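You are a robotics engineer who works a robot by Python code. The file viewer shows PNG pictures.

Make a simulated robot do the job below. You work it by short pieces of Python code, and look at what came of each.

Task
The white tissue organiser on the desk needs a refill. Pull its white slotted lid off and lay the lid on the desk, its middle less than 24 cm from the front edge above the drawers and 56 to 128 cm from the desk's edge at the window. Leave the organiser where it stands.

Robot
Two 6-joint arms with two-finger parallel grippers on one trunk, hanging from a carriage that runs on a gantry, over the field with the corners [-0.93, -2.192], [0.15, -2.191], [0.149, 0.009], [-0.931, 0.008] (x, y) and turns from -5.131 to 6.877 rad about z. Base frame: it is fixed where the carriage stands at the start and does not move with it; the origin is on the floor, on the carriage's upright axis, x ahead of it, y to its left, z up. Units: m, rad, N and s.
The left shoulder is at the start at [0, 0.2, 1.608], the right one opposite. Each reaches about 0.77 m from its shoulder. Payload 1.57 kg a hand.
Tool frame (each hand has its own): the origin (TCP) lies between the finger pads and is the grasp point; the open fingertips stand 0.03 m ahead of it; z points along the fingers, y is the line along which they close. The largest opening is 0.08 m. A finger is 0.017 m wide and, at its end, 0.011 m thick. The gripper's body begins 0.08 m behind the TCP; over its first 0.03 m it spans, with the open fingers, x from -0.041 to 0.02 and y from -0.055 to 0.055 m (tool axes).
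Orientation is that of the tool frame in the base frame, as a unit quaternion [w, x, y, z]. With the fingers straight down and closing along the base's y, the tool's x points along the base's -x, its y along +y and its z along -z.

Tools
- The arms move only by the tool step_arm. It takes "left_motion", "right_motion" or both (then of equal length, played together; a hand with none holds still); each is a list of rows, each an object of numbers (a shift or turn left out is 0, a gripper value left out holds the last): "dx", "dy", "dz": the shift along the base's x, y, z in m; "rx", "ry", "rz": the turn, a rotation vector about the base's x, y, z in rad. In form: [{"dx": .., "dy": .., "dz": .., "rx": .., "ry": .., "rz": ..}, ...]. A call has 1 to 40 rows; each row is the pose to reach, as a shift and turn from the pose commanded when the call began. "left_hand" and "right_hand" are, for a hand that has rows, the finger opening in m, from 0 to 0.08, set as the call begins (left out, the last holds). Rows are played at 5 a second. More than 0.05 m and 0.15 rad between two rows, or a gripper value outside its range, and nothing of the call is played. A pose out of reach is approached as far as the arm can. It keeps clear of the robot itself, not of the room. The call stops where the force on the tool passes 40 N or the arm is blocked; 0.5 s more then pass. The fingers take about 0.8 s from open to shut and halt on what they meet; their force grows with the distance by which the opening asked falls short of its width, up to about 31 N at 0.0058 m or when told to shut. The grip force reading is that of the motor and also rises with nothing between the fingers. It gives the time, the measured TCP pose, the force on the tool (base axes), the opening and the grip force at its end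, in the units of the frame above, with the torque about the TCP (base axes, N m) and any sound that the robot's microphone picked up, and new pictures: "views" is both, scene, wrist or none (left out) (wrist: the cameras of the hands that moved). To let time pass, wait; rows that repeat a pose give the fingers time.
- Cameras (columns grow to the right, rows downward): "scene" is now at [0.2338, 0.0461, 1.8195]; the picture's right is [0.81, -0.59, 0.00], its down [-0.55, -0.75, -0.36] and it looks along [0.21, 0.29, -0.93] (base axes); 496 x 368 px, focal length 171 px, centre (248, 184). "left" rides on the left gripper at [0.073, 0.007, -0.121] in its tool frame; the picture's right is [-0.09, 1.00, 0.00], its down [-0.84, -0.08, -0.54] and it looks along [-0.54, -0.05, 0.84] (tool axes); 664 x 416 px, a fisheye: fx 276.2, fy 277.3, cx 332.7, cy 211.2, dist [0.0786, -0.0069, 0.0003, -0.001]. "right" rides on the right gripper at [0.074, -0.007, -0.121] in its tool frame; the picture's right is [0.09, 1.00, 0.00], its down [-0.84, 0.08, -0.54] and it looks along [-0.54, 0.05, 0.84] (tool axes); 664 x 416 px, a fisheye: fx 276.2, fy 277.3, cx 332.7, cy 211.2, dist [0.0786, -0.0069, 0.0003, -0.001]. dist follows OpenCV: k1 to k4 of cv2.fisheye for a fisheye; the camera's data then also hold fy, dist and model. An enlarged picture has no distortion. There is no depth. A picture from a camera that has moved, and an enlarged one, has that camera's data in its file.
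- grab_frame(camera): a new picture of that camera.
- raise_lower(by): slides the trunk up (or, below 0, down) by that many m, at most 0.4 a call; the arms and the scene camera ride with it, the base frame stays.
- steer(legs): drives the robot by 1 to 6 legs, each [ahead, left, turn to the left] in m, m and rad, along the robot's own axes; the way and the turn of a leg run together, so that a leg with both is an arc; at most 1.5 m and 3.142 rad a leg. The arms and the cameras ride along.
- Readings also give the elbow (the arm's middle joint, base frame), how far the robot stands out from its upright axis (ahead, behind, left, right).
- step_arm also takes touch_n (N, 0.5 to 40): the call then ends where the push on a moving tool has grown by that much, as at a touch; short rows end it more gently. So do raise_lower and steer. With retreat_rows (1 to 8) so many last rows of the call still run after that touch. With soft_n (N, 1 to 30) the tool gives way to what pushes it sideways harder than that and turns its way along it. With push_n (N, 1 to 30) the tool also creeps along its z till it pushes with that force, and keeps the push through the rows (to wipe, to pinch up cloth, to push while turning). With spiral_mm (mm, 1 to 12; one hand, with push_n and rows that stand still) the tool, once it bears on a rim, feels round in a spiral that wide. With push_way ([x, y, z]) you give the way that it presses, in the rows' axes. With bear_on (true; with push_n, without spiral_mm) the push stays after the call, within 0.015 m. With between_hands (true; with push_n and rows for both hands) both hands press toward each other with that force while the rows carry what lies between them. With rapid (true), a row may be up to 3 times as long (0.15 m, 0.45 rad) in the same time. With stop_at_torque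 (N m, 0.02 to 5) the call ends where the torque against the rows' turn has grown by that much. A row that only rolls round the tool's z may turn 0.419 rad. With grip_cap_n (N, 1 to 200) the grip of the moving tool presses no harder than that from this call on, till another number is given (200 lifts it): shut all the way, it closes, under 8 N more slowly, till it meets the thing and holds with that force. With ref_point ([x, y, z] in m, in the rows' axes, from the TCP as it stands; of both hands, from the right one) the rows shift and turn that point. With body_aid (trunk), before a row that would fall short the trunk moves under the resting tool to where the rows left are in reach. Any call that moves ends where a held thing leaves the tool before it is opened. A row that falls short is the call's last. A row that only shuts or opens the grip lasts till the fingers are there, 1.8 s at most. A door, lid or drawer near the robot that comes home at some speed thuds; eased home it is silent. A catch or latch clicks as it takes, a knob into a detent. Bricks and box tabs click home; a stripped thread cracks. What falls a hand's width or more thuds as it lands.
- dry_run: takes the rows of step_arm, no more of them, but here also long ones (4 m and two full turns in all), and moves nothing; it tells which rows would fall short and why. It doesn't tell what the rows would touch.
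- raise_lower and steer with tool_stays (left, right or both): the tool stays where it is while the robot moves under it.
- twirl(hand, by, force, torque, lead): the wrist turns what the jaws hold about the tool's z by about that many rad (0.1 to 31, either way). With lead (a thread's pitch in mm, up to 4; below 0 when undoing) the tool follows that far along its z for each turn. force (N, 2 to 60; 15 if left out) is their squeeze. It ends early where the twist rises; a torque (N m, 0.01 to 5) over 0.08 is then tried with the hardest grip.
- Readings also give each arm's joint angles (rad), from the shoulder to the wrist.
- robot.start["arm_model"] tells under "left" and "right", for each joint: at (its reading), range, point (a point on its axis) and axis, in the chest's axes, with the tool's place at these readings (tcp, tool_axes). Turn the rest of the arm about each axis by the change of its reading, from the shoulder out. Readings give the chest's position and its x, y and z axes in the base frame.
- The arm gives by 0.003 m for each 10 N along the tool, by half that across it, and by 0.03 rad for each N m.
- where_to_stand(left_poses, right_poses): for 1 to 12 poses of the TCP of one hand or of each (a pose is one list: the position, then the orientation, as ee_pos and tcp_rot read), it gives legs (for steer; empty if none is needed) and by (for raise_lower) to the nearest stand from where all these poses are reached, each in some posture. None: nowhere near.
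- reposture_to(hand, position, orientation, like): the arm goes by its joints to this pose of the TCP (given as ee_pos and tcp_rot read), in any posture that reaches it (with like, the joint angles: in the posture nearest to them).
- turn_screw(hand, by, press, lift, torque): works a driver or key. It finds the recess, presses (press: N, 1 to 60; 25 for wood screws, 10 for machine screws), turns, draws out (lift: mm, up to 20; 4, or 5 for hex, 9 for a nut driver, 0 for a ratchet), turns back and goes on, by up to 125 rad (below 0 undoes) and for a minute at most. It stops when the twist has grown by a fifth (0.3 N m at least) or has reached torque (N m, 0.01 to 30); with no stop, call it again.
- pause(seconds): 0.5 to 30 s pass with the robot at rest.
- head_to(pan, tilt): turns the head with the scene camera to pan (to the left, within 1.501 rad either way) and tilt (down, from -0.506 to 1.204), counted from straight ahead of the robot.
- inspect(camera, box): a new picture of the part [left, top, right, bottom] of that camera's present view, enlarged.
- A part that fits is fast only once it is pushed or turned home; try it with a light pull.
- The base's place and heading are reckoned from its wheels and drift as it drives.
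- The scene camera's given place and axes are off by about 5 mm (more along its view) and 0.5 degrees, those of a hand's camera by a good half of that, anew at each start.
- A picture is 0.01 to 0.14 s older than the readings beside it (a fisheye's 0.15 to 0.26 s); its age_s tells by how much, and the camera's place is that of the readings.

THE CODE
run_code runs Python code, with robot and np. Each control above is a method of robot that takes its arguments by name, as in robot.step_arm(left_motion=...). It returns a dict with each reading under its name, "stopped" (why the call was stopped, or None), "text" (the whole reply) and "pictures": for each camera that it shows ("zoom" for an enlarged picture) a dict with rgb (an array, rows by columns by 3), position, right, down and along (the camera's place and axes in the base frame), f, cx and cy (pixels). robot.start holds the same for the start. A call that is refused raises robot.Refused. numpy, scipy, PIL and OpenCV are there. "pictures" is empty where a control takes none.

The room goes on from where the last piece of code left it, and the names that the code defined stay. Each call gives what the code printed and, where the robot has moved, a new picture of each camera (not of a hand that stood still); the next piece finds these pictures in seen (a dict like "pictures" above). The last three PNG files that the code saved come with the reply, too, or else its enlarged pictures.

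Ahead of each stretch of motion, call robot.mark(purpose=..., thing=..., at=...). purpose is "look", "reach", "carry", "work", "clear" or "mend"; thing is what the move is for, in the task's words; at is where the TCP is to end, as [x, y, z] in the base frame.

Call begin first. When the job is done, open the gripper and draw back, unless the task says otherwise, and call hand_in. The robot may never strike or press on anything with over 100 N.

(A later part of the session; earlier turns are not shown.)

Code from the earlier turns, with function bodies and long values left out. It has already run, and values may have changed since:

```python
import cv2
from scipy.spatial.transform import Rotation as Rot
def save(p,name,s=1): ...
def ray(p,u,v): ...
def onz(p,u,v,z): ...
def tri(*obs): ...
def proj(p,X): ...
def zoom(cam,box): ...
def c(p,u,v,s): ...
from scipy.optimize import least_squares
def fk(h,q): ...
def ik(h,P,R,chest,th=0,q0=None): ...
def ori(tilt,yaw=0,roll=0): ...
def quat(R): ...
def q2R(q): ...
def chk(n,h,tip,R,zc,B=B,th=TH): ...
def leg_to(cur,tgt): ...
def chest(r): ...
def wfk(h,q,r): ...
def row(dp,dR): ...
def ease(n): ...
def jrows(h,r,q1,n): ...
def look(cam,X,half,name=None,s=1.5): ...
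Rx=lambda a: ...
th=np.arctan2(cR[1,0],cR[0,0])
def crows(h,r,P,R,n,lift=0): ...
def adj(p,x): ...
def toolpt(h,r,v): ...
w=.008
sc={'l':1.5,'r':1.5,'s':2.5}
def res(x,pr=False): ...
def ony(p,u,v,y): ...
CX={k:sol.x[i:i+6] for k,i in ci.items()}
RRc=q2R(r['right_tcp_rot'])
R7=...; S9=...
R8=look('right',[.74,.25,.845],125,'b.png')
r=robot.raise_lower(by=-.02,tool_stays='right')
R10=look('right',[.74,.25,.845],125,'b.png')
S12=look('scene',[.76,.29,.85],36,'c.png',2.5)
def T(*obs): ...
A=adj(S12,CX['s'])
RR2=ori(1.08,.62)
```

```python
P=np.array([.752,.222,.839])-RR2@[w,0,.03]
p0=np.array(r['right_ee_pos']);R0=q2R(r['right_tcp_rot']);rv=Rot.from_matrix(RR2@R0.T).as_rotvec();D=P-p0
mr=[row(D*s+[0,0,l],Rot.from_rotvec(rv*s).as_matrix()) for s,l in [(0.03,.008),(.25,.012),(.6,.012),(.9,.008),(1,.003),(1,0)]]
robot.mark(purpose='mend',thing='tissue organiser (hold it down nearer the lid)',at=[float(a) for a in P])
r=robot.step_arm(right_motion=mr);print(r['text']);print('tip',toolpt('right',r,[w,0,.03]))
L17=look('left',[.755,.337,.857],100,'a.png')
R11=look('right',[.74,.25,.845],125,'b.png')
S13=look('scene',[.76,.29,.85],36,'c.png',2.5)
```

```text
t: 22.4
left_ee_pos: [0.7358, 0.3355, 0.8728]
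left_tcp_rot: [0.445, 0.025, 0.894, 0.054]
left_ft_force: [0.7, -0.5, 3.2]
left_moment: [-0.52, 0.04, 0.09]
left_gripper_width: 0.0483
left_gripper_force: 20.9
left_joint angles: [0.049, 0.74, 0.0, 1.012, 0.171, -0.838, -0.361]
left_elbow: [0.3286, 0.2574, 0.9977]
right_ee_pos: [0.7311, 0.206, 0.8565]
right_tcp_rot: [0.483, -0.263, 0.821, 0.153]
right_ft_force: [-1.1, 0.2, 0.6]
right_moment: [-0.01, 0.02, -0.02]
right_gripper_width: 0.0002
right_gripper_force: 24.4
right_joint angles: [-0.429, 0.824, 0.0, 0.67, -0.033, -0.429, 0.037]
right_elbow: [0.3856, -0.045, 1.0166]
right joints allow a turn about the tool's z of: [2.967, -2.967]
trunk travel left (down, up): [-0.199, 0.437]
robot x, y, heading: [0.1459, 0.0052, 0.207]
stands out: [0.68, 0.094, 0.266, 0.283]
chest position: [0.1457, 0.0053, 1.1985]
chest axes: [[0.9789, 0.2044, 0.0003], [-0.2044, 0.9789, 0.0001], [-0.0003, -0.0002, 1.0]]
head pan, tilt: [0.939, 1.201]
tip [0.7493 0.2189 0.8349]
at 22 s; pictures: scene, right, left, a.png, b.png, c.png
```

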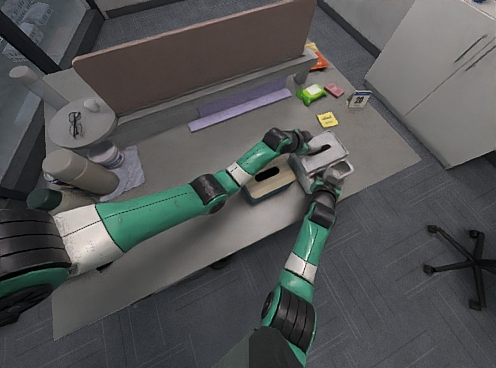

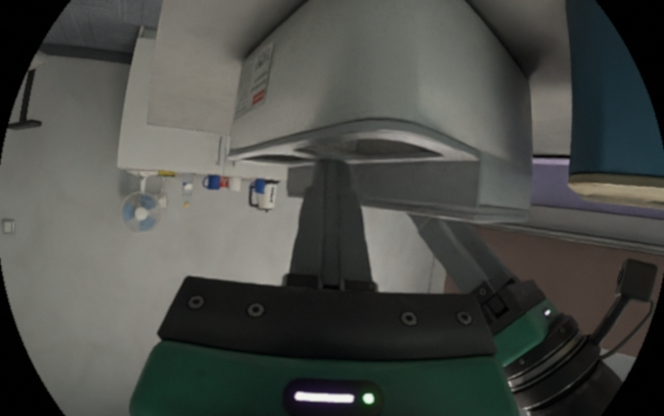

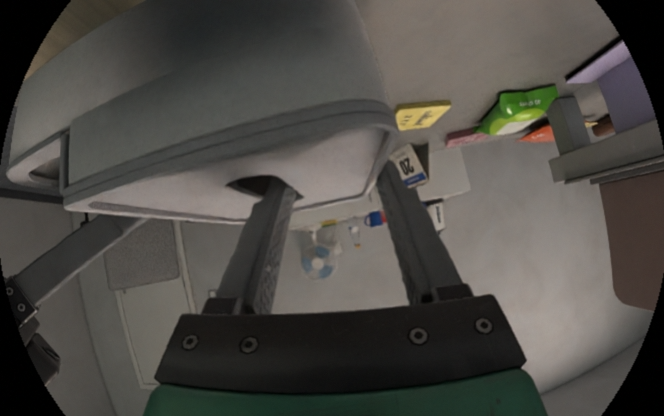

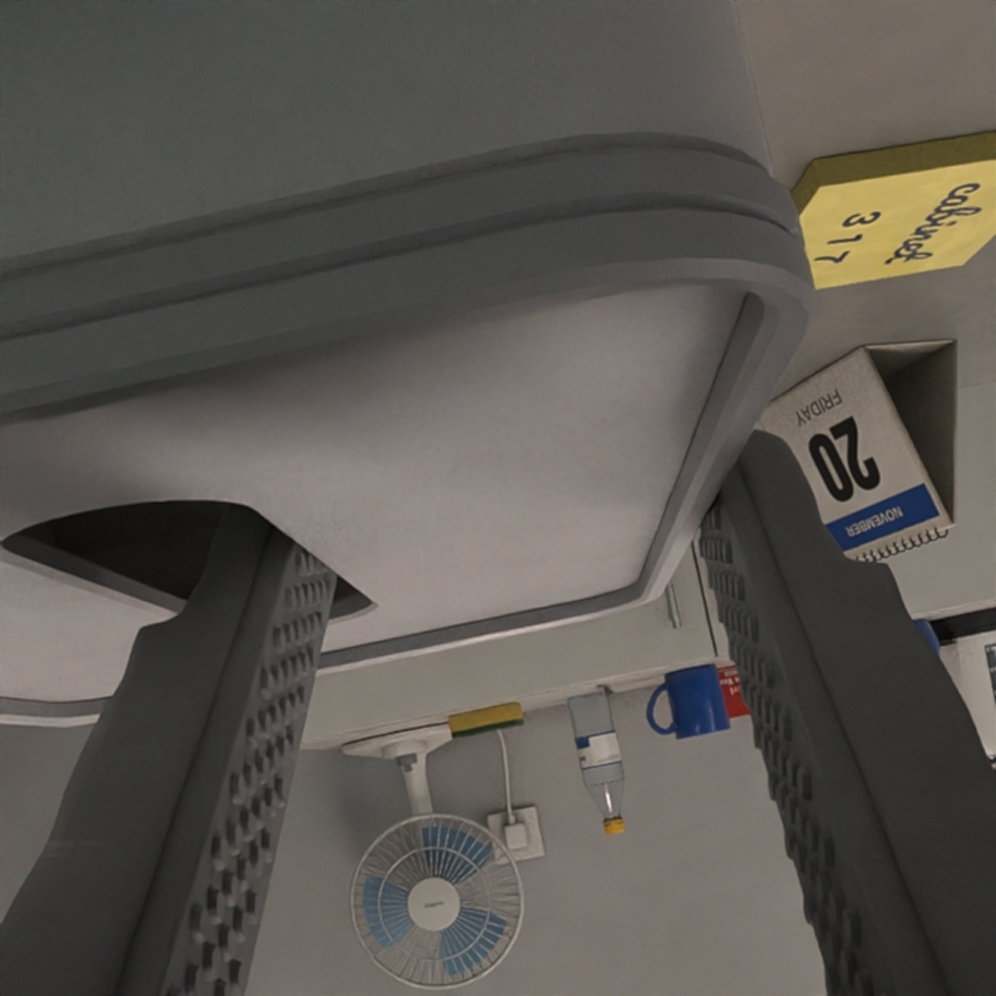

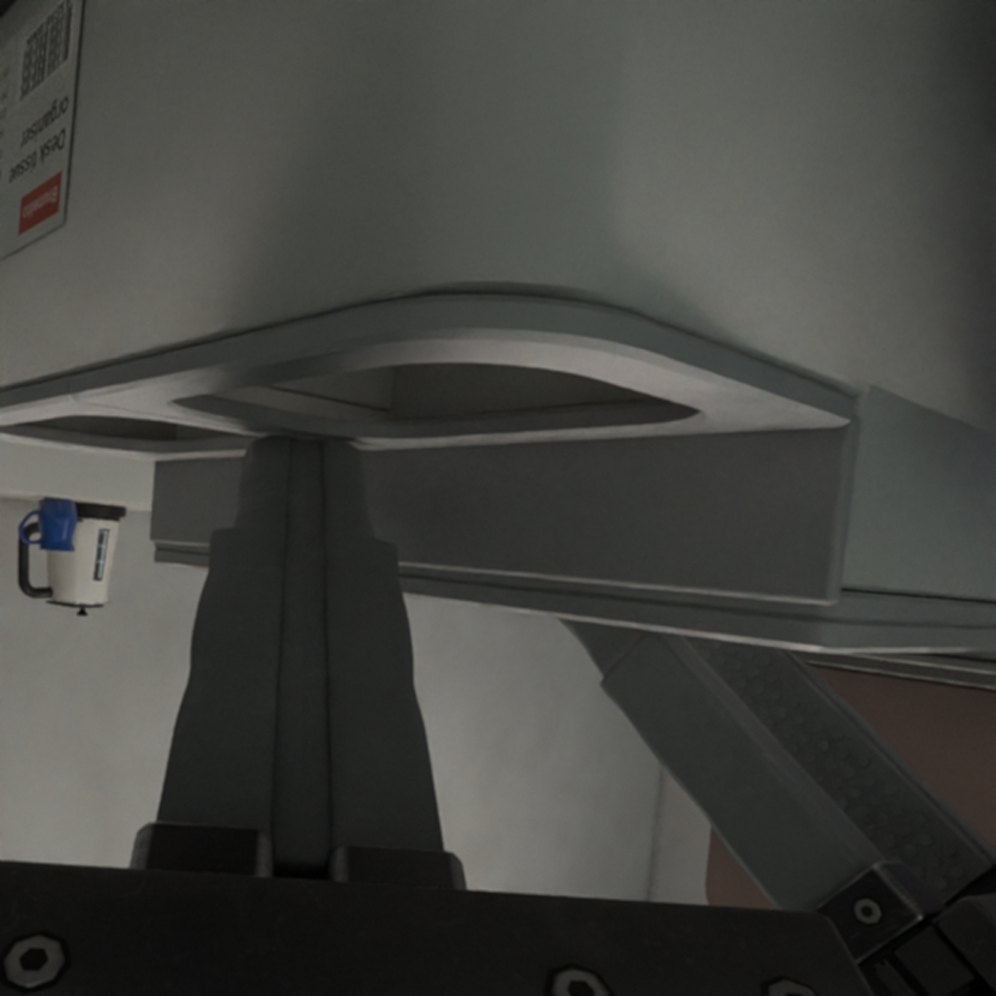

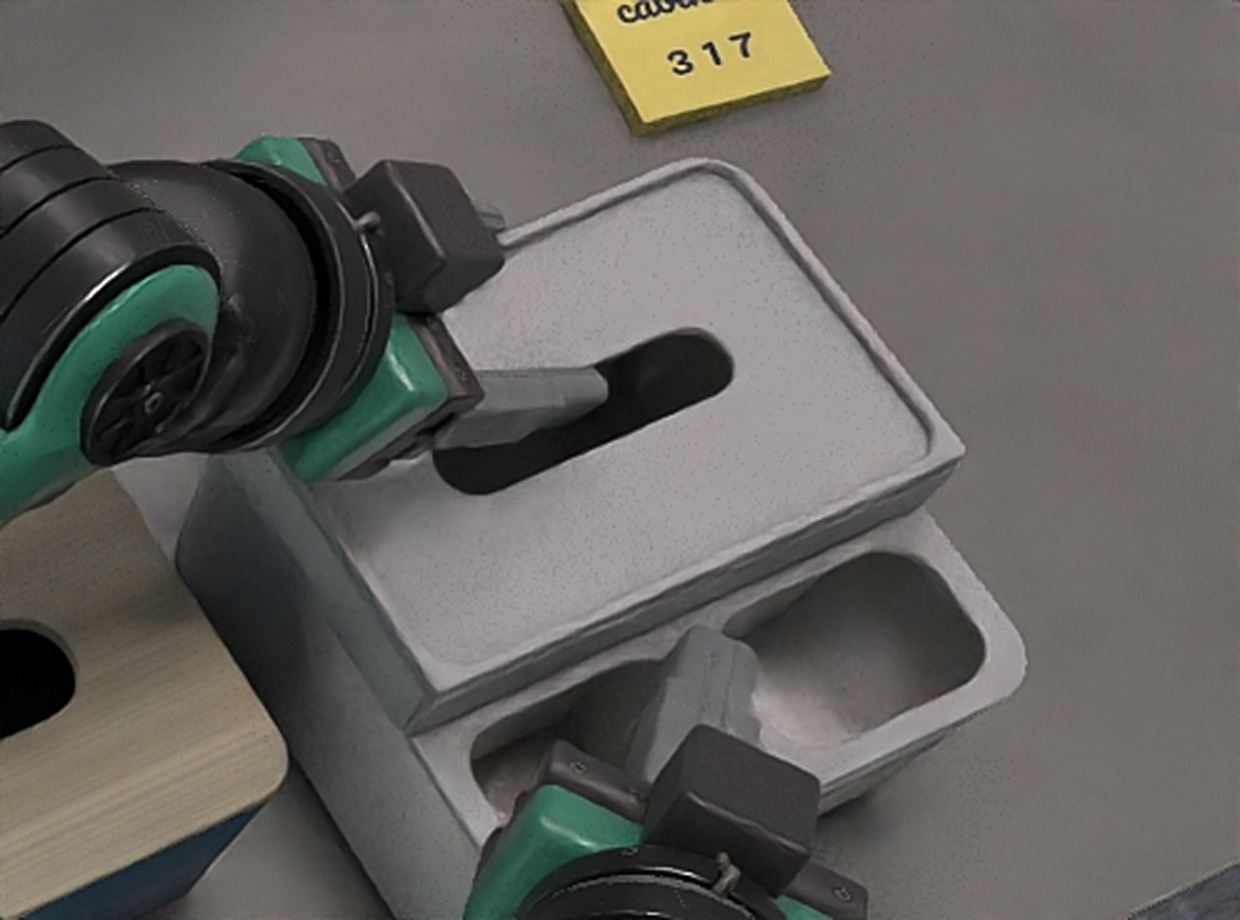

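```python
robot.mark(purpose='work',thing='tissue organiser (hold it down)',at=[.734,.209,.854])
r=robot.step_arm(right_motion=[dict(dx=.003,dy=.003,dz=0.),dict(dx=.003,dy=.003,dz=-.001),dict(dx=.003,dy=.003,dz=-.002)],push_n=26,push_way=[0,0,-1],bear_on=True);print(r['text'])
print('tip',toolpt('right',r,[w,0,.03]))
if not r['stopped'] and r['right_ft_force'][2]>18 and toolpt('right',r,[w,0,.03])[2]>.829:
    robot.mark(purpose='work',thing='white slotted lid (pull it off)',at=[.735,.3365,.889])
    r=robot.step_arm(left_motion=[dict(dz=z,dy=z*.08) for z in (.001,.003,.005,.008,.011,.014,.017)],left_hand=0.0,grip_cap_n=200);print(r['text'])
L18=look('left',[.72,.32,.857],130,'a.png')
R12=look('right',[.73,.26,.85],125,'b.png')
S14=look('scene',[.76,.29,.85],36,'c.png',2.5)
```

```text
t: 23.6
left_ee_pos: [0.736, 0.3356, 0.8727]
left_tcp_rot: [0.444, 0.024, 0.894, 0.057]
left_ft_force: [-2.9, -0.4, 2.9]
left_moment: [-0.43, 0.04, 0.07]
left_gripper_width: 0.0483
left_gripper_force: 20.3
left_joint angles: [0.049, 0.735, 0.0, 1.019, 0.169, -0.841, -0.361]
left_elbow: [0.3245, 0.2583, 0.9948]
right_ee_pos: [0.7404, 0.2139, 0.8555]
right_tcp_rot: [0.501, -0.26, 0.81, 0.16]
right_ft_force: [-1.8, -1.5, 26.1]
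right_still pressing with: 26
right_moment: [0.37, -0.49, 0.03]
right_gripper_width: 0.0002
right_gripper_force: 24.4
right_joint angles: [-0.429, 0.927, 0.0, 0.401, -0.065, -0.223, 0.068]
right_elbow: [0.3993, -0.0324, 1.0445]
right joints allow a turn about the tool's z of: [2.967, -3.316]
trunk travel left (down, up): [-0.199, 0.437]
robot x, y, heading: [0.1458, 0.0052, 0.207]
stands out: [0.681, 0.094, 0.266, 0.283]
chest position: [0.1463, 0.0058, 1.1996]
chest axes: [[0.9789, 0.2044, 0.0013], [-0.2044, 0.9789, 0.0001], [-0.0012, -0.0004, 1.0]]
head pan, tilt: [0.939, 1.201]
tip [0.7593 0.2274 0.8349]
t: 25.6
left_ee_pos: [0.7355, 0.3336, 0.8843]
left_tcp_rot: [0.436, 0.031, 0.897, 0.063]
left_ft_force: [-0.2, -5.4, -14.3]
left_moment: [0.21, 0.31, -0.02]
left_gripper_width: 0.0483
left_gripper_force: 31.1
left_joint angles: [0.044, 0.747, 0.0, 1.056, 0.143, -0.902, -0.354]
left_elbow: [0.3306, 0.2574, 1.0013]
right_ee_pos: [0.7404, 0.2115, 0.8568]
right_tcp_rot: [0.503, -0.258, 0.809, 0.161]
right_ft_force: [2.6, 2.5, 25.6]
right_still pressing with: 26
right_moment: [0.39, -0.46, -0.01]
right_gripper_width: 0.0002
right_gripper_force: 24.0
right_joint angles: [-0.429, 0.906, 0.0, 0.456, -0.058, -0.253, 0.065]
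right_elbow: [0.3939, -0.0394, 1.0389]
left joints allow a turn about the tool's z of: [2.618, -3.316]
trunk travel left (down, up): [-0.199, 0.437]
robot x, y, heading: [0.1459, 0.0052, 0.207]
stands out: [0.68, 0.094, 0.265, 0.284]
chest position: [0.1474, 0.0032, 1.1983]
chest axes: [[0.9789, 0.2044, 0.001], [-0.2044, 0.9789, -0.0006], [-0.0011, 0.0004, 1.0]]
head pan, tilt: [0.939, 1.201]
at 26 s; pictures: scene, right, left, a.png, b.png, c.png
```

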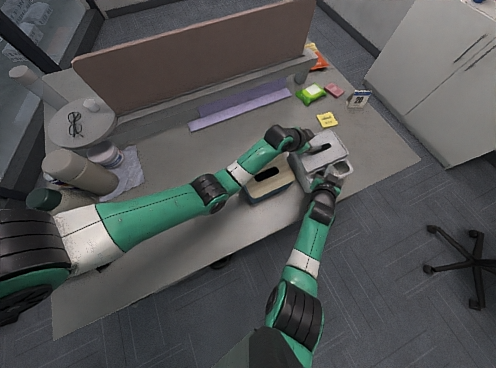

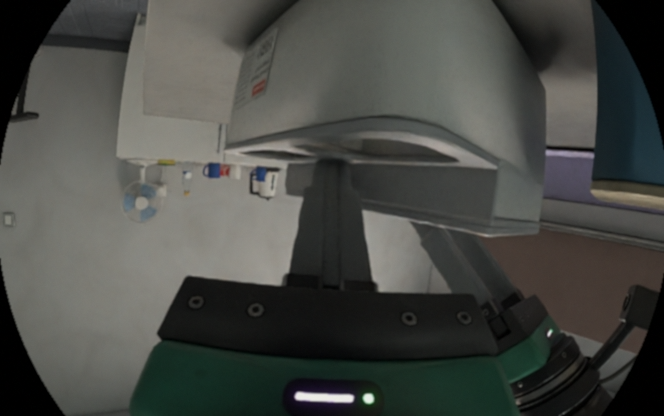

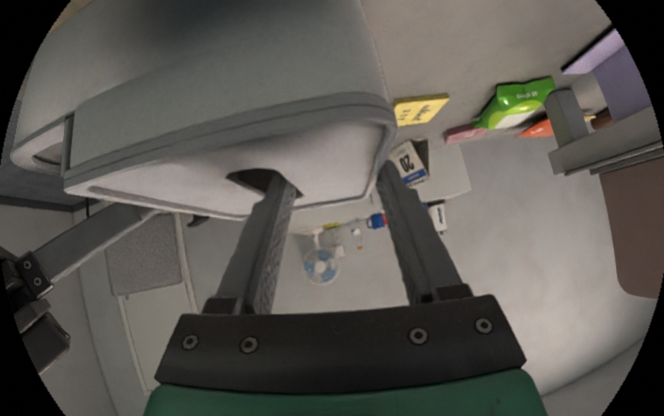

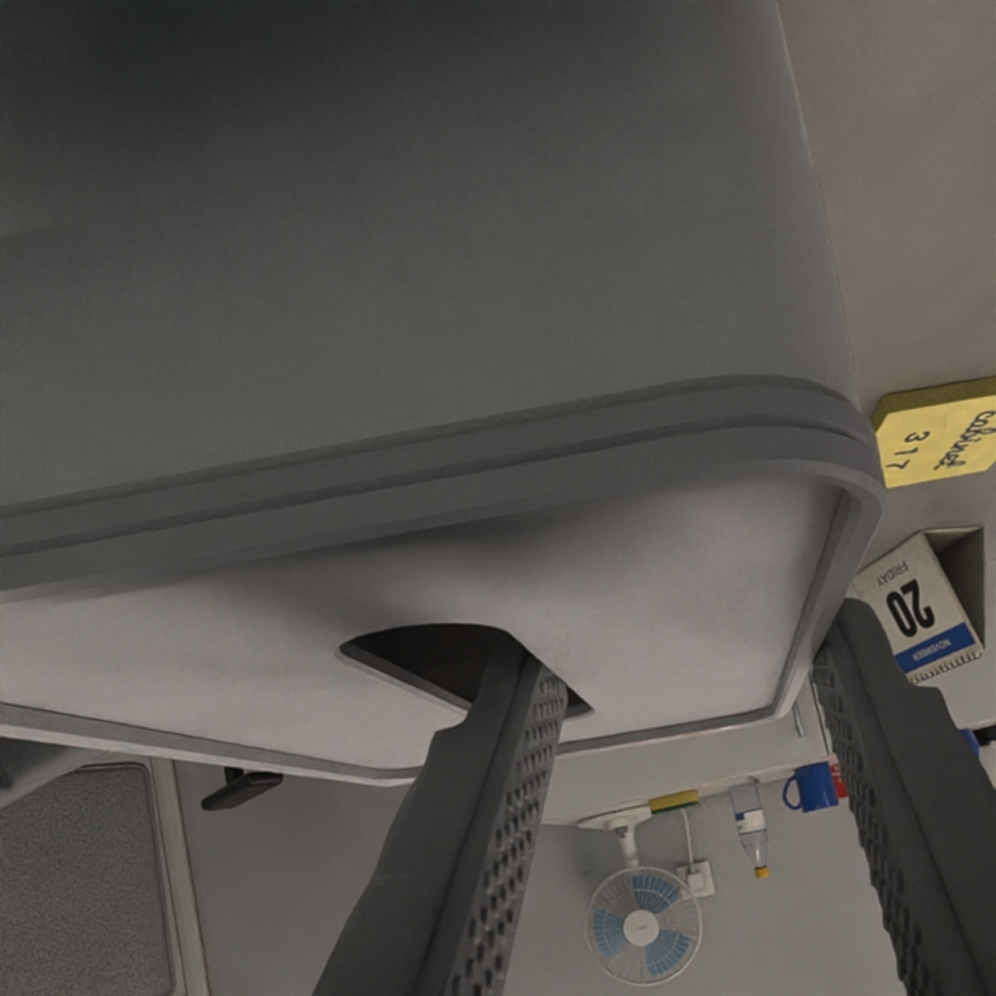

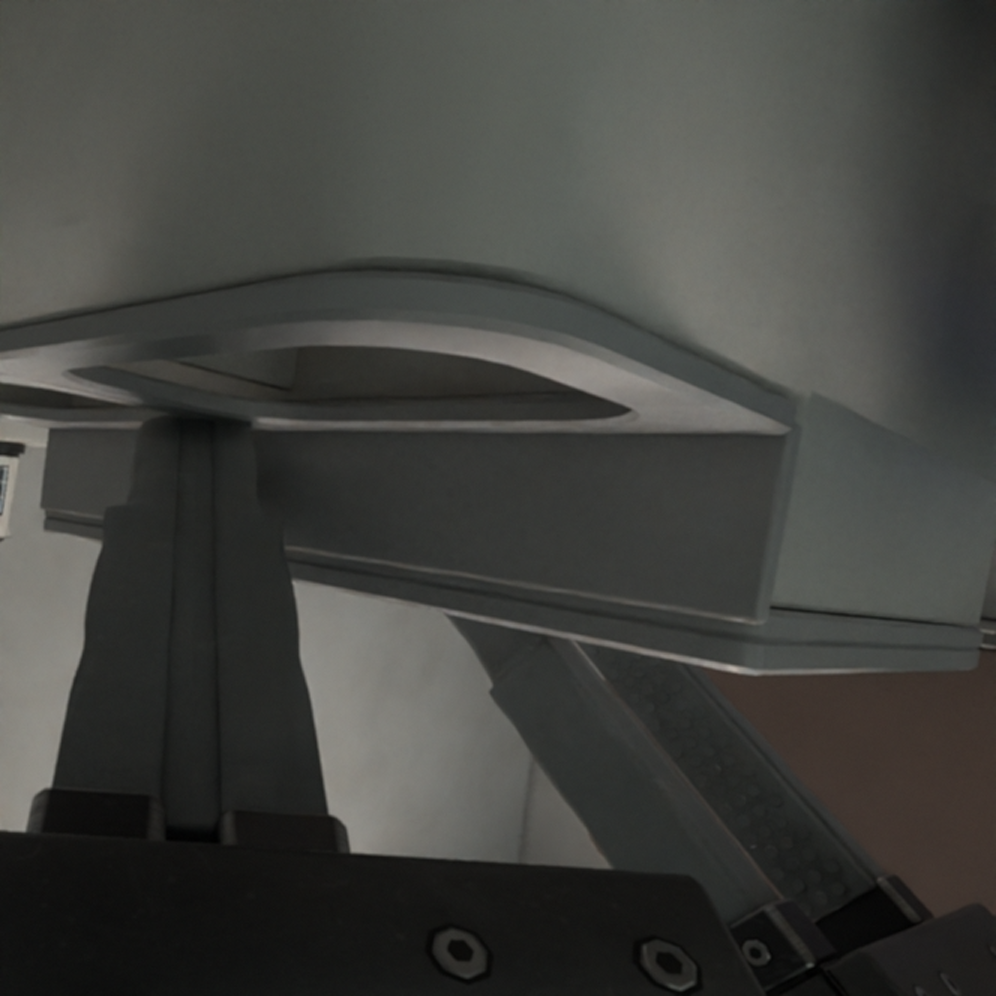

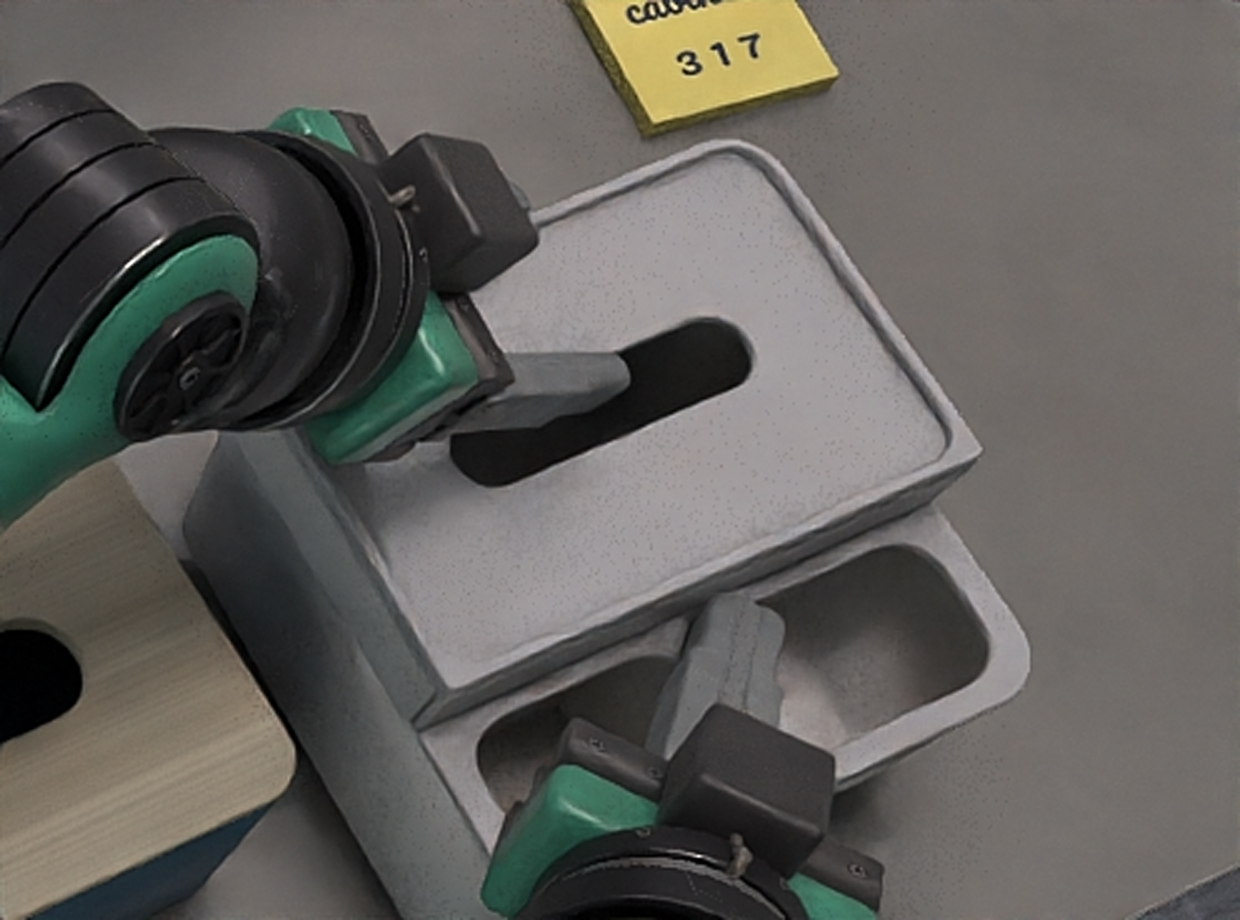

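```python
R13=zoom('right',[480,195,550,250]);save(R13,'a.png',1.5)
L19=zoom('left',[40,100,150,210]);save(L19,'b.png',1.5)
L20=zoom('left',[255,120,415,230]);save(L20,'c.png',1.5)
```

```text
at 26 s; pictures: a.png, b.png, c.png
```

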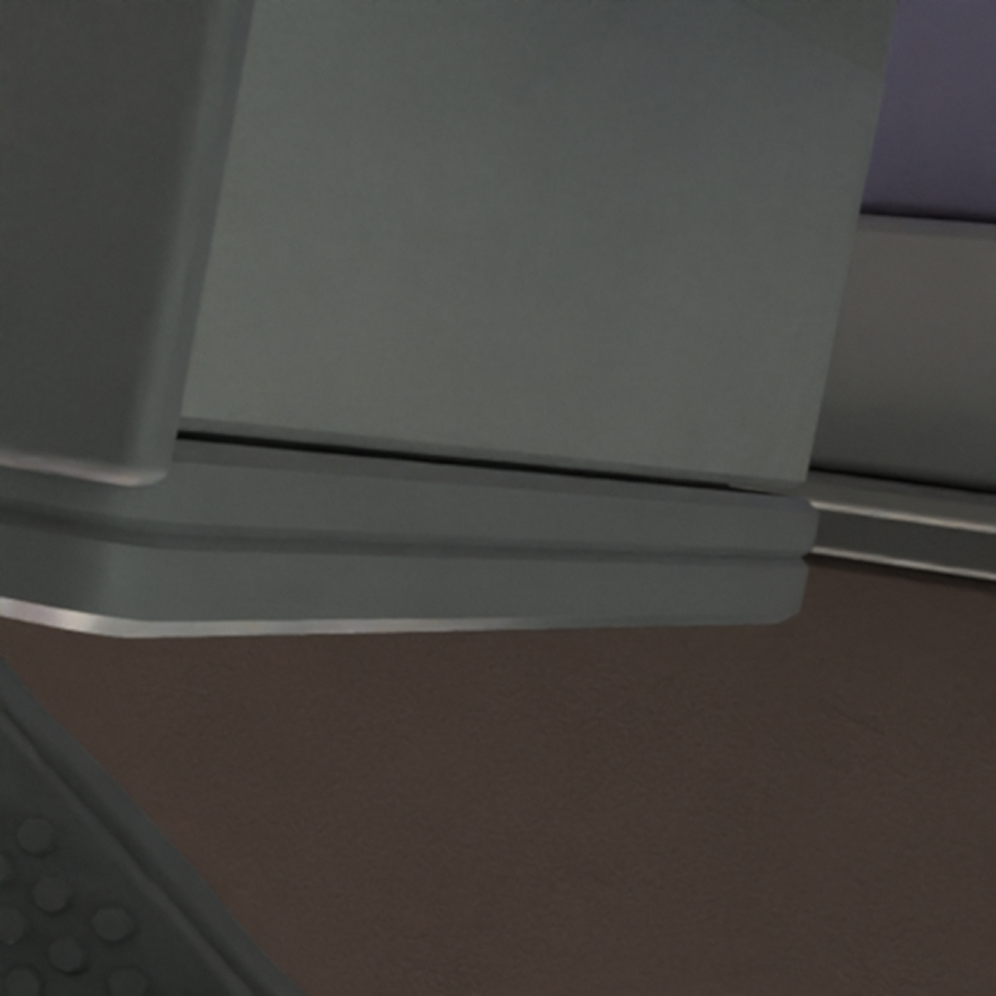

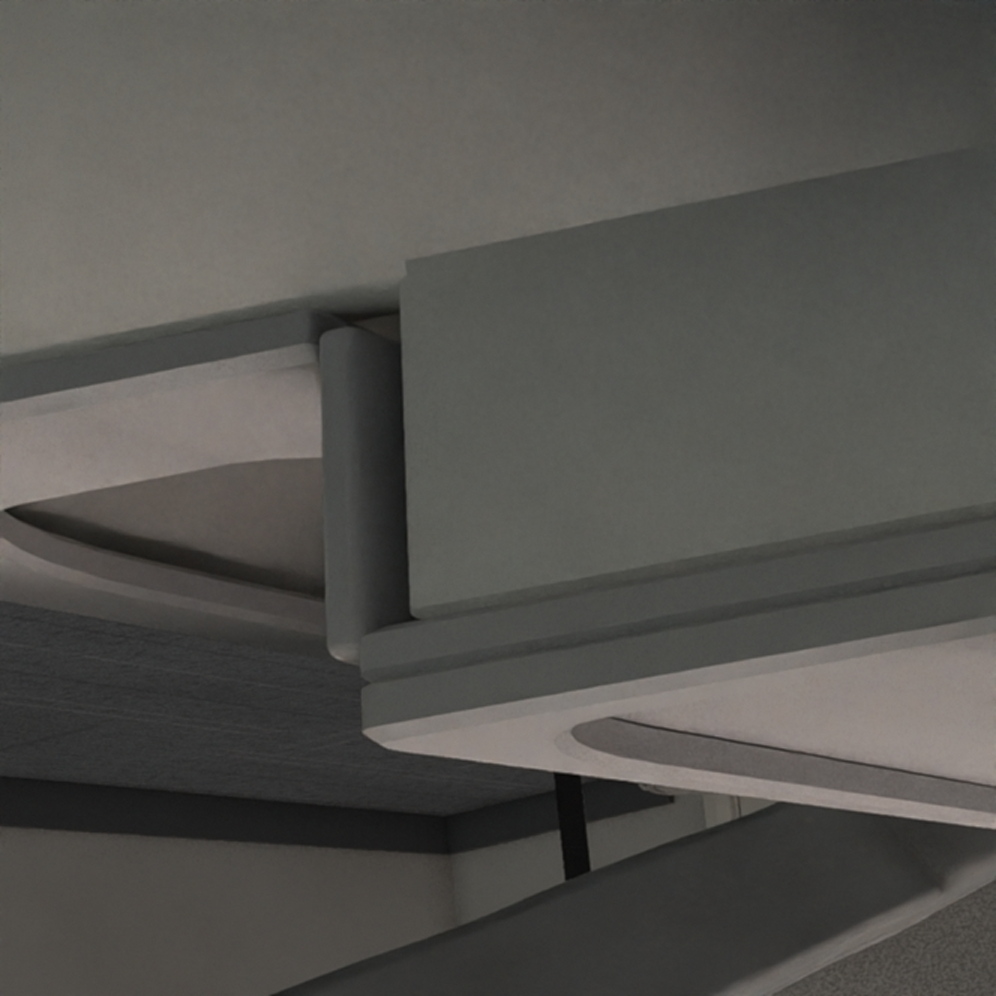

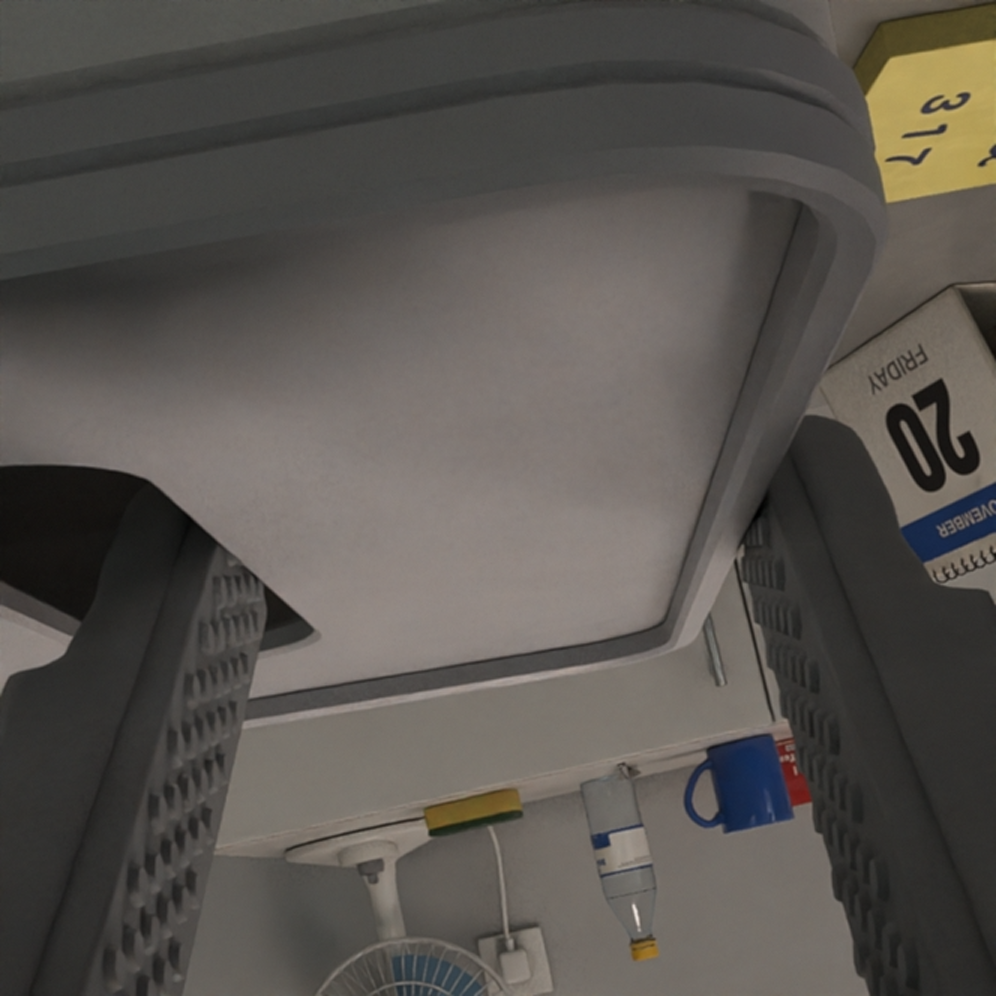

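```python
robot.mark(purpose='work',thing='white slotted lid (pull it off)',at=[.735,.338,.892])
ss=(.3,.6,.85,1)
r=robot.step_arm(left_motion=[dict(dz=.003*s,dy=.0025*s) for s in ss],right_motion=[dict(dz=-.004*s,dy=-.002*s,dx=-.001*s) for s in ss]);print(r['text'])
R14=zoom('right',[480,185,560,260]);save(R14,'a.png',1.5)
L21=zoom('left',[255,120,415,230]);save(L21,'b.png',1.5)
S15=look('scene',[.76,.29,.85],36,'c.png',2.5)
```

```text
t: 26.9
left_ee_pos: [0.7349, 0.3343, 0.8841]
left_tcp_rot: [0.437, 0.032, 0.897, 0.059]
left_ft_force: [-0.1, -8.1, -18.0]
left_moment: [0.13, 0.18, -0.06]
left_gripper_width: 0.0483
left_gripper_force: 30.9
left_joint angles: [0.047, 0.75, 0.0, 1.052, 0.154, -0.904, -0.361]
left_elbow: [0.3267, 0.2559, 0.9985]
right_ee_pos: [0.7402, 0.2116, 0.8566]
right_tcp_rot: [0.506, -0.258, 0.807, 0.164]
right_ft_force: [0.6, 3.3, 32.1]
right_moment: [0.57, -0.58, 0.01]
right_gripper_width: 0.0002
right_gripper_force: 24.6
right_joint angles: [-0.429, 0.906, 0.0, 0.449, -0.045, -0.234, 0.054]
right_elbow: [0.3952, -0.0357, 1.0387]
left joints allow a turn about the tool's z of: [2.618, -3.316]
right joints allow a turn about the tool's z of: [2.967, -3.316]
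trunk travel left (down, up): [-0.199, 0.437]
robot x, y, heading: [0.1459, 0.0052, 0.207]
stands out: [0.68, 0.094, 0.265, 0.284]
chest position: [0.1473, 0.003, 1.1984]
chest axes: [[0.9789, 0.2043, 0.001], [-0.2043, 0.9789, -0.0007], [-0.0011, 0.0005, 1.0]]
head pan, tilt: [0.939, 1.201]
at 27 s; pictures: scene, a.png, b.png, c.png
```

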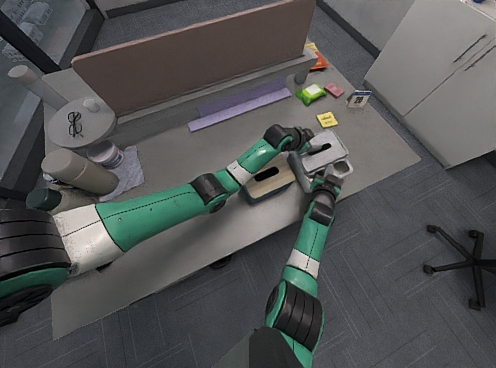

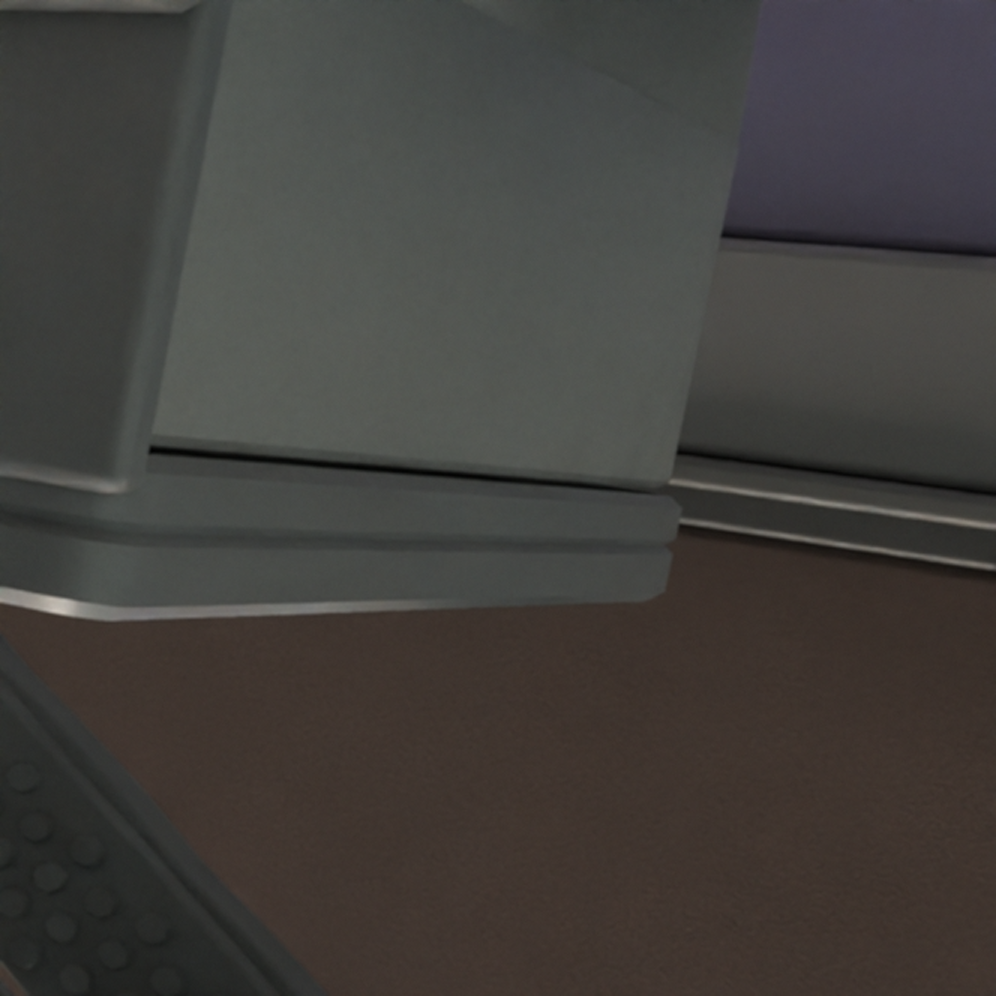

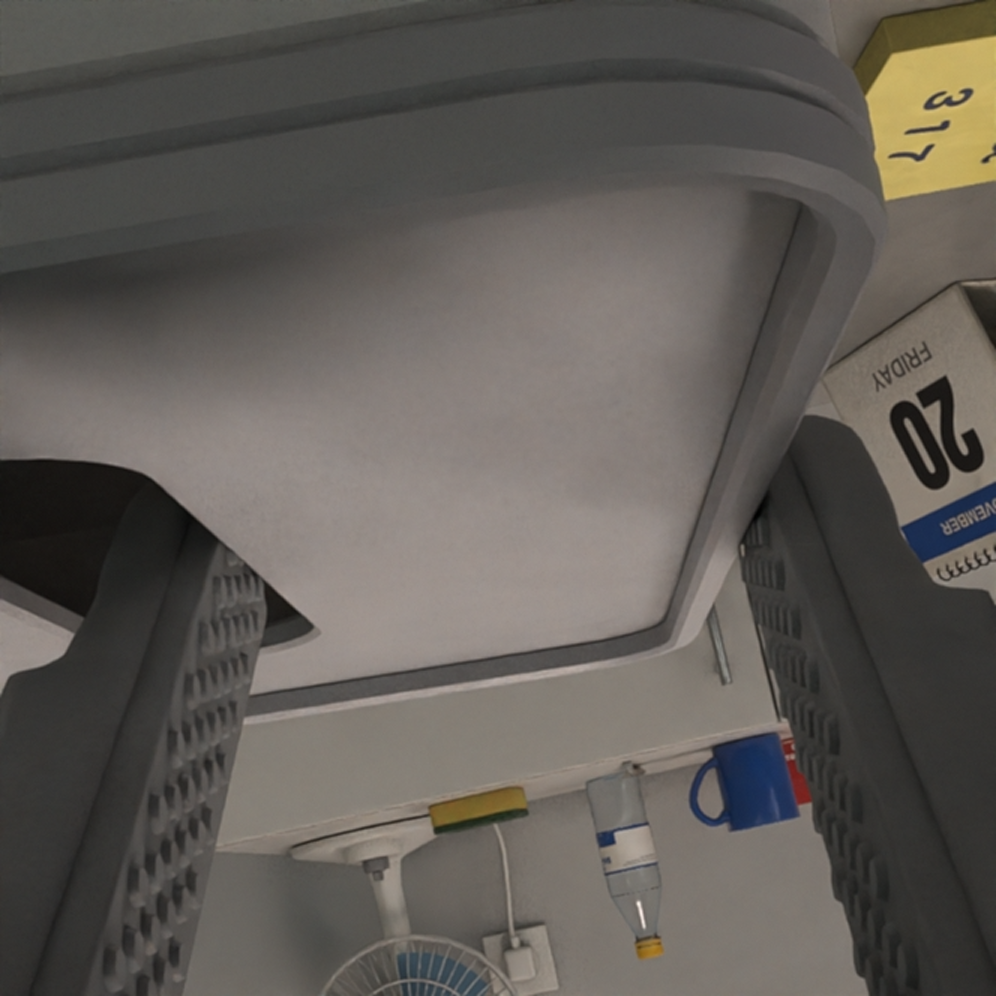

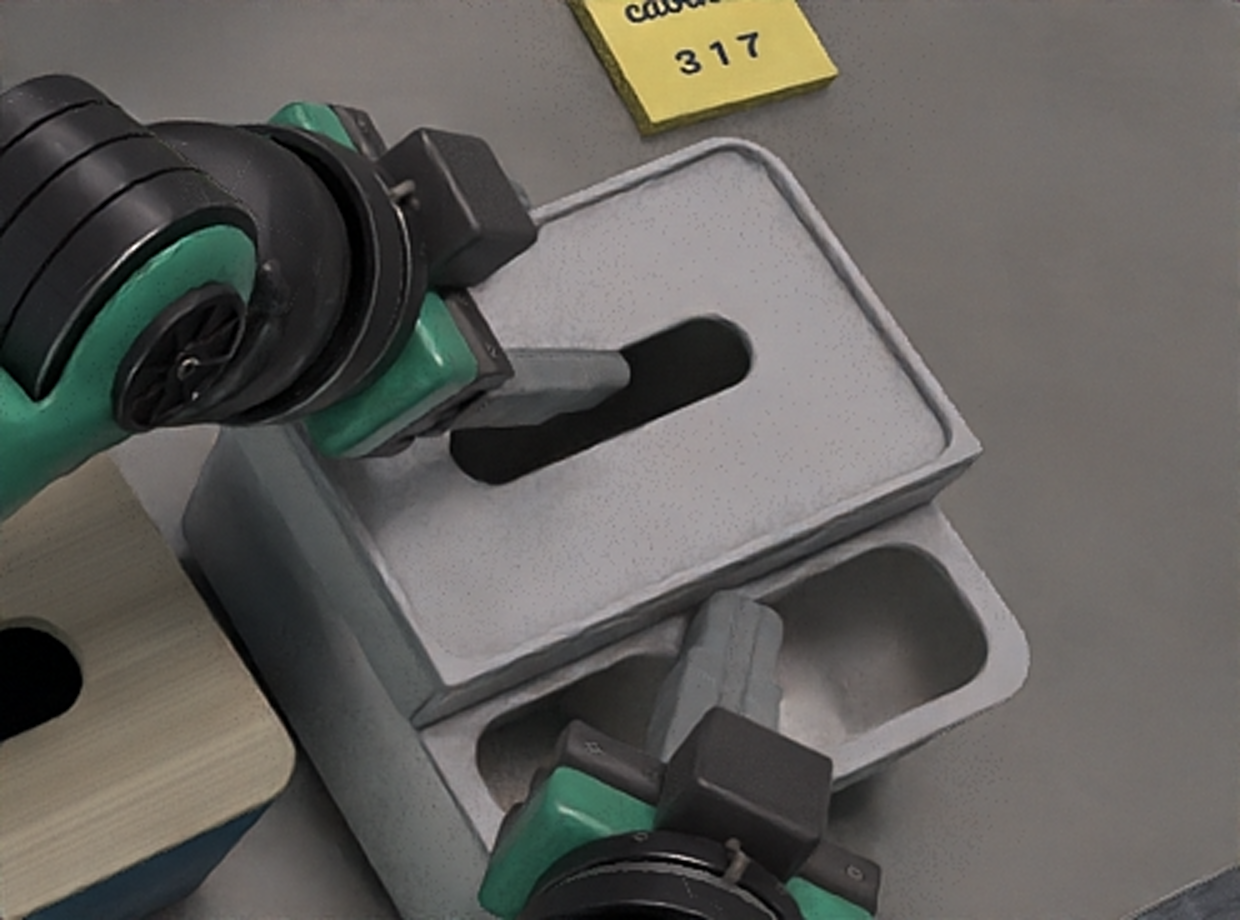

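```python
A19=adj(L19,CX['l']);A20=adj(L20,CX['l']);A18=adj(L18,CX['l'])
r19={'left_ee_pos':[0.7355,0.3336,0.8843],'left_tcp_rot':[0.436,0.031,0.897,0.063]}
# lid frame: origin at front-near top corner
pts=[([0,0,0],c(A19,372,740,1.5)),([.1777,0,0],c(A18,378,786,1.5))]
lines=[([0,.1216,-.0007],[1,0,0],c(A20,*uv,1.5)) for uv in [(868,277),(805,412),(700,628)]]
lines+=[([0,.0717,-.0048],[1,0,0],c(A20,*uv,1.5)) for uv in [(160,488),(230,552),(310,625)]]
lines+=[([-.0007,0,-.0007],[0,1,0],c(A20,*uv,1.5)) for uv in [(10,250),(560,155)]]+[([-.0007,0,-.0007],[0,1,0],c(A19,990,618,1.5))]
lines+=[([.1777,0,0],[0,1,0],c(A20,*uv,1.5)) for uv in [(260,725),(600,667)]]
def f(x):
    R=Rot.from_rotvec(x[3:]).as_matrix();out=[]
    for X,ob in pts:
        o,d=ray(*ob);out+=list(np.cross(d,R@X+x[:3]-o))
    for X,u,ob in lines:
        o,d=ray(*ob);n=np.cross(d,R@u);n/=np.linalg.norm(n);out.append(n@(R@X+x[:3]-o))
    return np.array(out)*1000
s=least_squares(f,[.665,.238,.866,.07,0,0]);print(s.x,np.round(s.fun,1))
R=Rot.from_rotvec(s.x[3:]).as_matrix()
for n,v in [('outer low',[.0085,.02415,.03]),('outer up',[-.0085,.02415,.03]),('inner low',[.0085,-.02415,.03]),('inner up',[-.0085,-.02415,.03])]:
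    print(n,R.T@(toolpt('left',r19,v)-s.x[:3]))
ims=[]
for p,(u,v) in [(R7,(870,580)),(R8,(880,595)),(R11,(905,595)),(R12,(860,625))]:
    u=int(u/1.5);v=int(v/1.5);im=p['rgb'][v-22:v+28,u-70:u+55];ims.append(cv2.resize(im,None,fx=6,fy=6,interpolation=cv2.INTER_CUBIC))
save(np.clip(np.vstack(ims)*1.8,0,255).astype(np.uint8),'a.png')
R15=zoom('right',[225,20,310,110]);save(np.clip(R15['rgb'][::-1,::-1]*1.6,0,255).astype(np.uint8),'b.png',1.5)
```

```text
[ 0.6642  0.2409  0.8672  0.0561 -0.0003 -0.0115] [ 0.1  0.1 -0.1  0.  -0.3  0.8 -0.5 -0.2  0.6  0.1  0.3  0.6 -0.  -0.1
 -0.3 -0.3  0. ]
outer low [ 0.0882  0.1207 -0.0112]
outer up [0.0988 0.1197 0.0021]
inner low [ 0.0888  0.0726 -0.0153]
inner up [ 0.0993  0.0715 -0.002 ]
at 27 s; pictures: a.png, b.png
```

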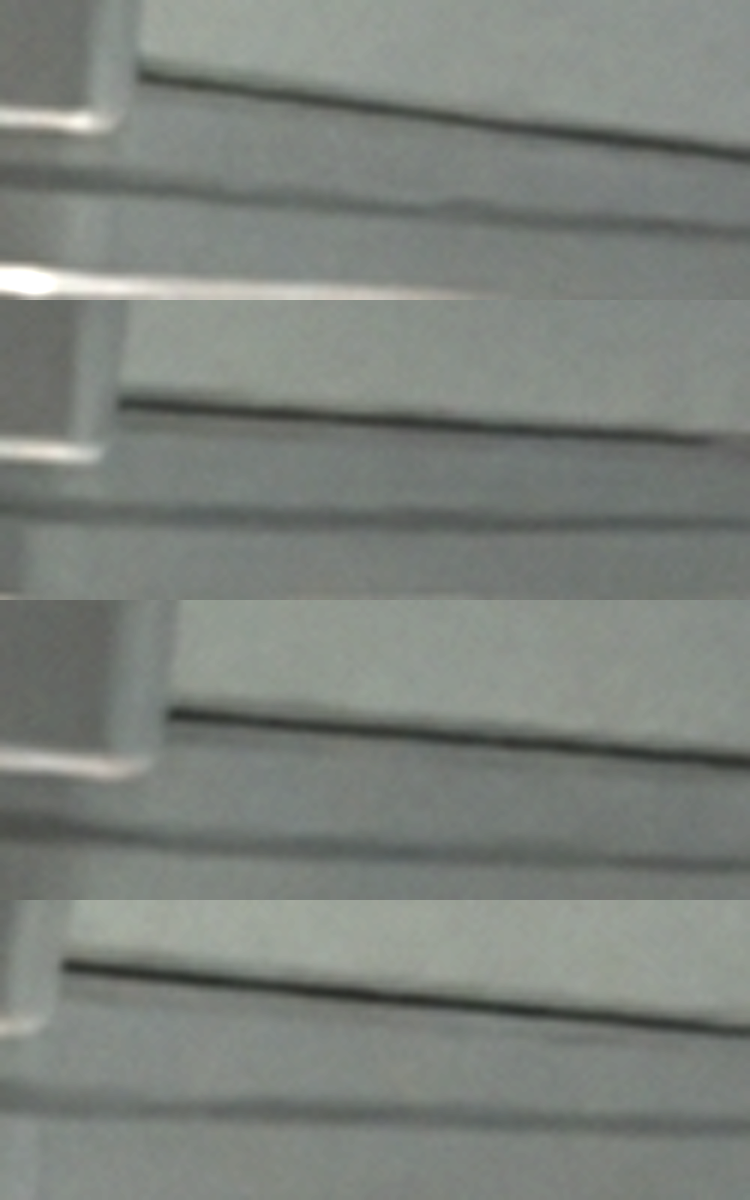

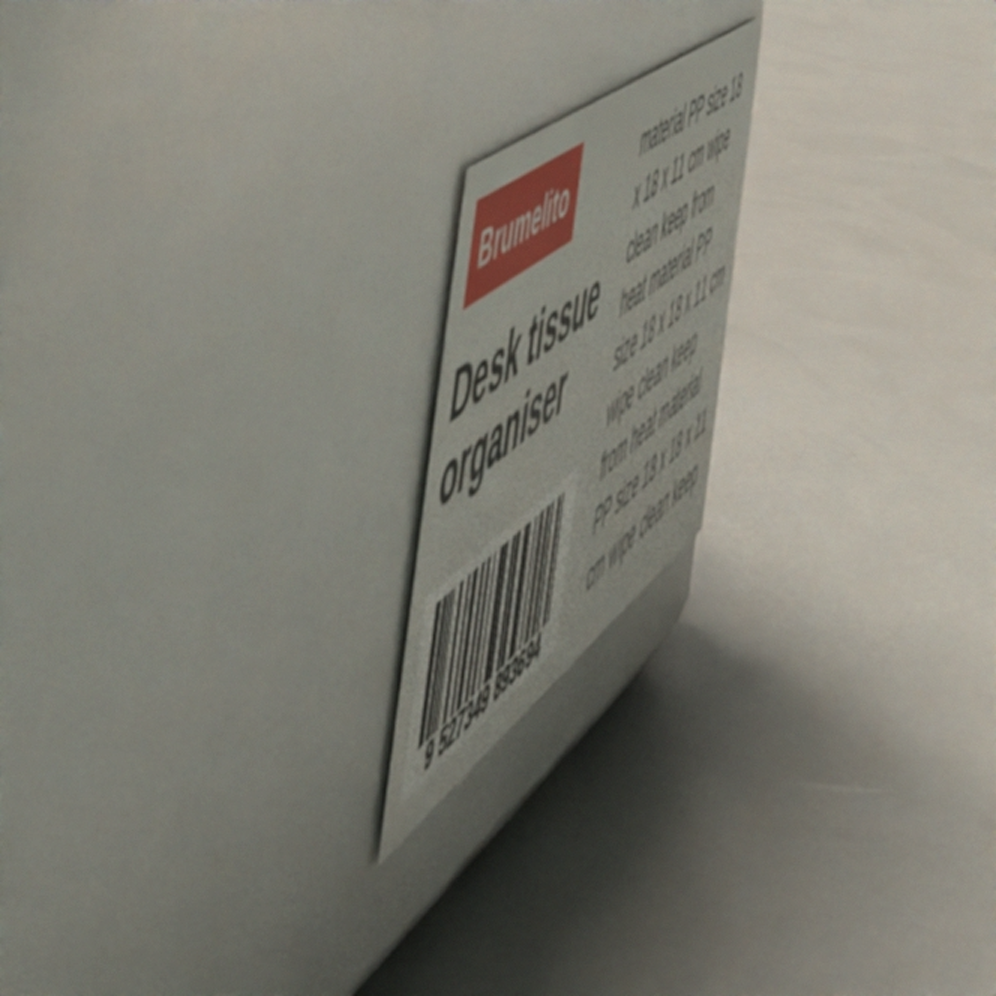

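```python
ref=q2R(r['left_tcp_rot'])@np.array([.003,-.024,.026]);print(ref)
robot.mark(purpose='work',thing='white slotted lid (peel its back edge up)',at=[.735,.333,.889])
ss=(.2,.4,.6,.8,1)
r=robot.step_arm(left_motion=[dict(rx=.075*s,dz=.0005*s) for s in ss],ref_point=[float(a) for a in ref]);print(r['text'])
R16=zoom('right',[480,185,560,260]);save(R16,'a.png',1.5)
L22=zoom('left',[255,120,415,230]);save(L22,'b.png',1.5)
S16=look('scene',[.76,.29,.85],36,'c.png',2.5)
```

```text
[ 0.0185 -0.0214 -0.0214]
t: 28.5
left_ee_pos: [0.7371, 0.3323, 0.8864]
left_tcp_rot: [0.435, 0.045, 0.895, 0.085]
left_ft_force: [2.8, -7.2, -15.9]
left_moment: [-0.43, 0.26, -0.06]
left_gripper_width: 0.048
left_gripper_force: 30.0
left_joint angles: [0.028, 0.744, 0.0, 1.075, 0.091, -0.904, -0.354]
left_elbow: [0.3274, 0.2538, 0.9994]
right_ee_pos: [0.7404, 0.2113, 0.8572]
right_tcp_rot: [0.506, -0.258, 0.806, 0.165]
right_ft_force: [-1.6, 1.5, 33.8]
right_moment: [0.7, -0.53, 0.02]
right_gripper_width: 0.0002
right_gripper_force: 24.4
right_joint angles: [-0.429, 0.901, 0.0, 0.457, -0.038, -0.234, 0.049]
right_elbow: [0.3934, -0.0364, 1.038]
left joints allow a turn about the tool's z of: [2.618, -3.316]
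trunk travel left (down, up): [-0.199, 0.437]
robot x, y, heading: [0.1459, 0.0052, 0.207]
stands out: [0.681, 0.094, 0.263, 0.284]
chest position: [0.1475, 0.0028, 1.1984]
chest axes: [[0.9789, 0.2044, 0.001], [-0.2044, 0.9789, -0.001], [-0.0012, 0.0007, 1.0]]
head pan, tilt: [0.939, 1.201]
at 29 s; pictures: scene, left, a.png, b.png, c.png
```

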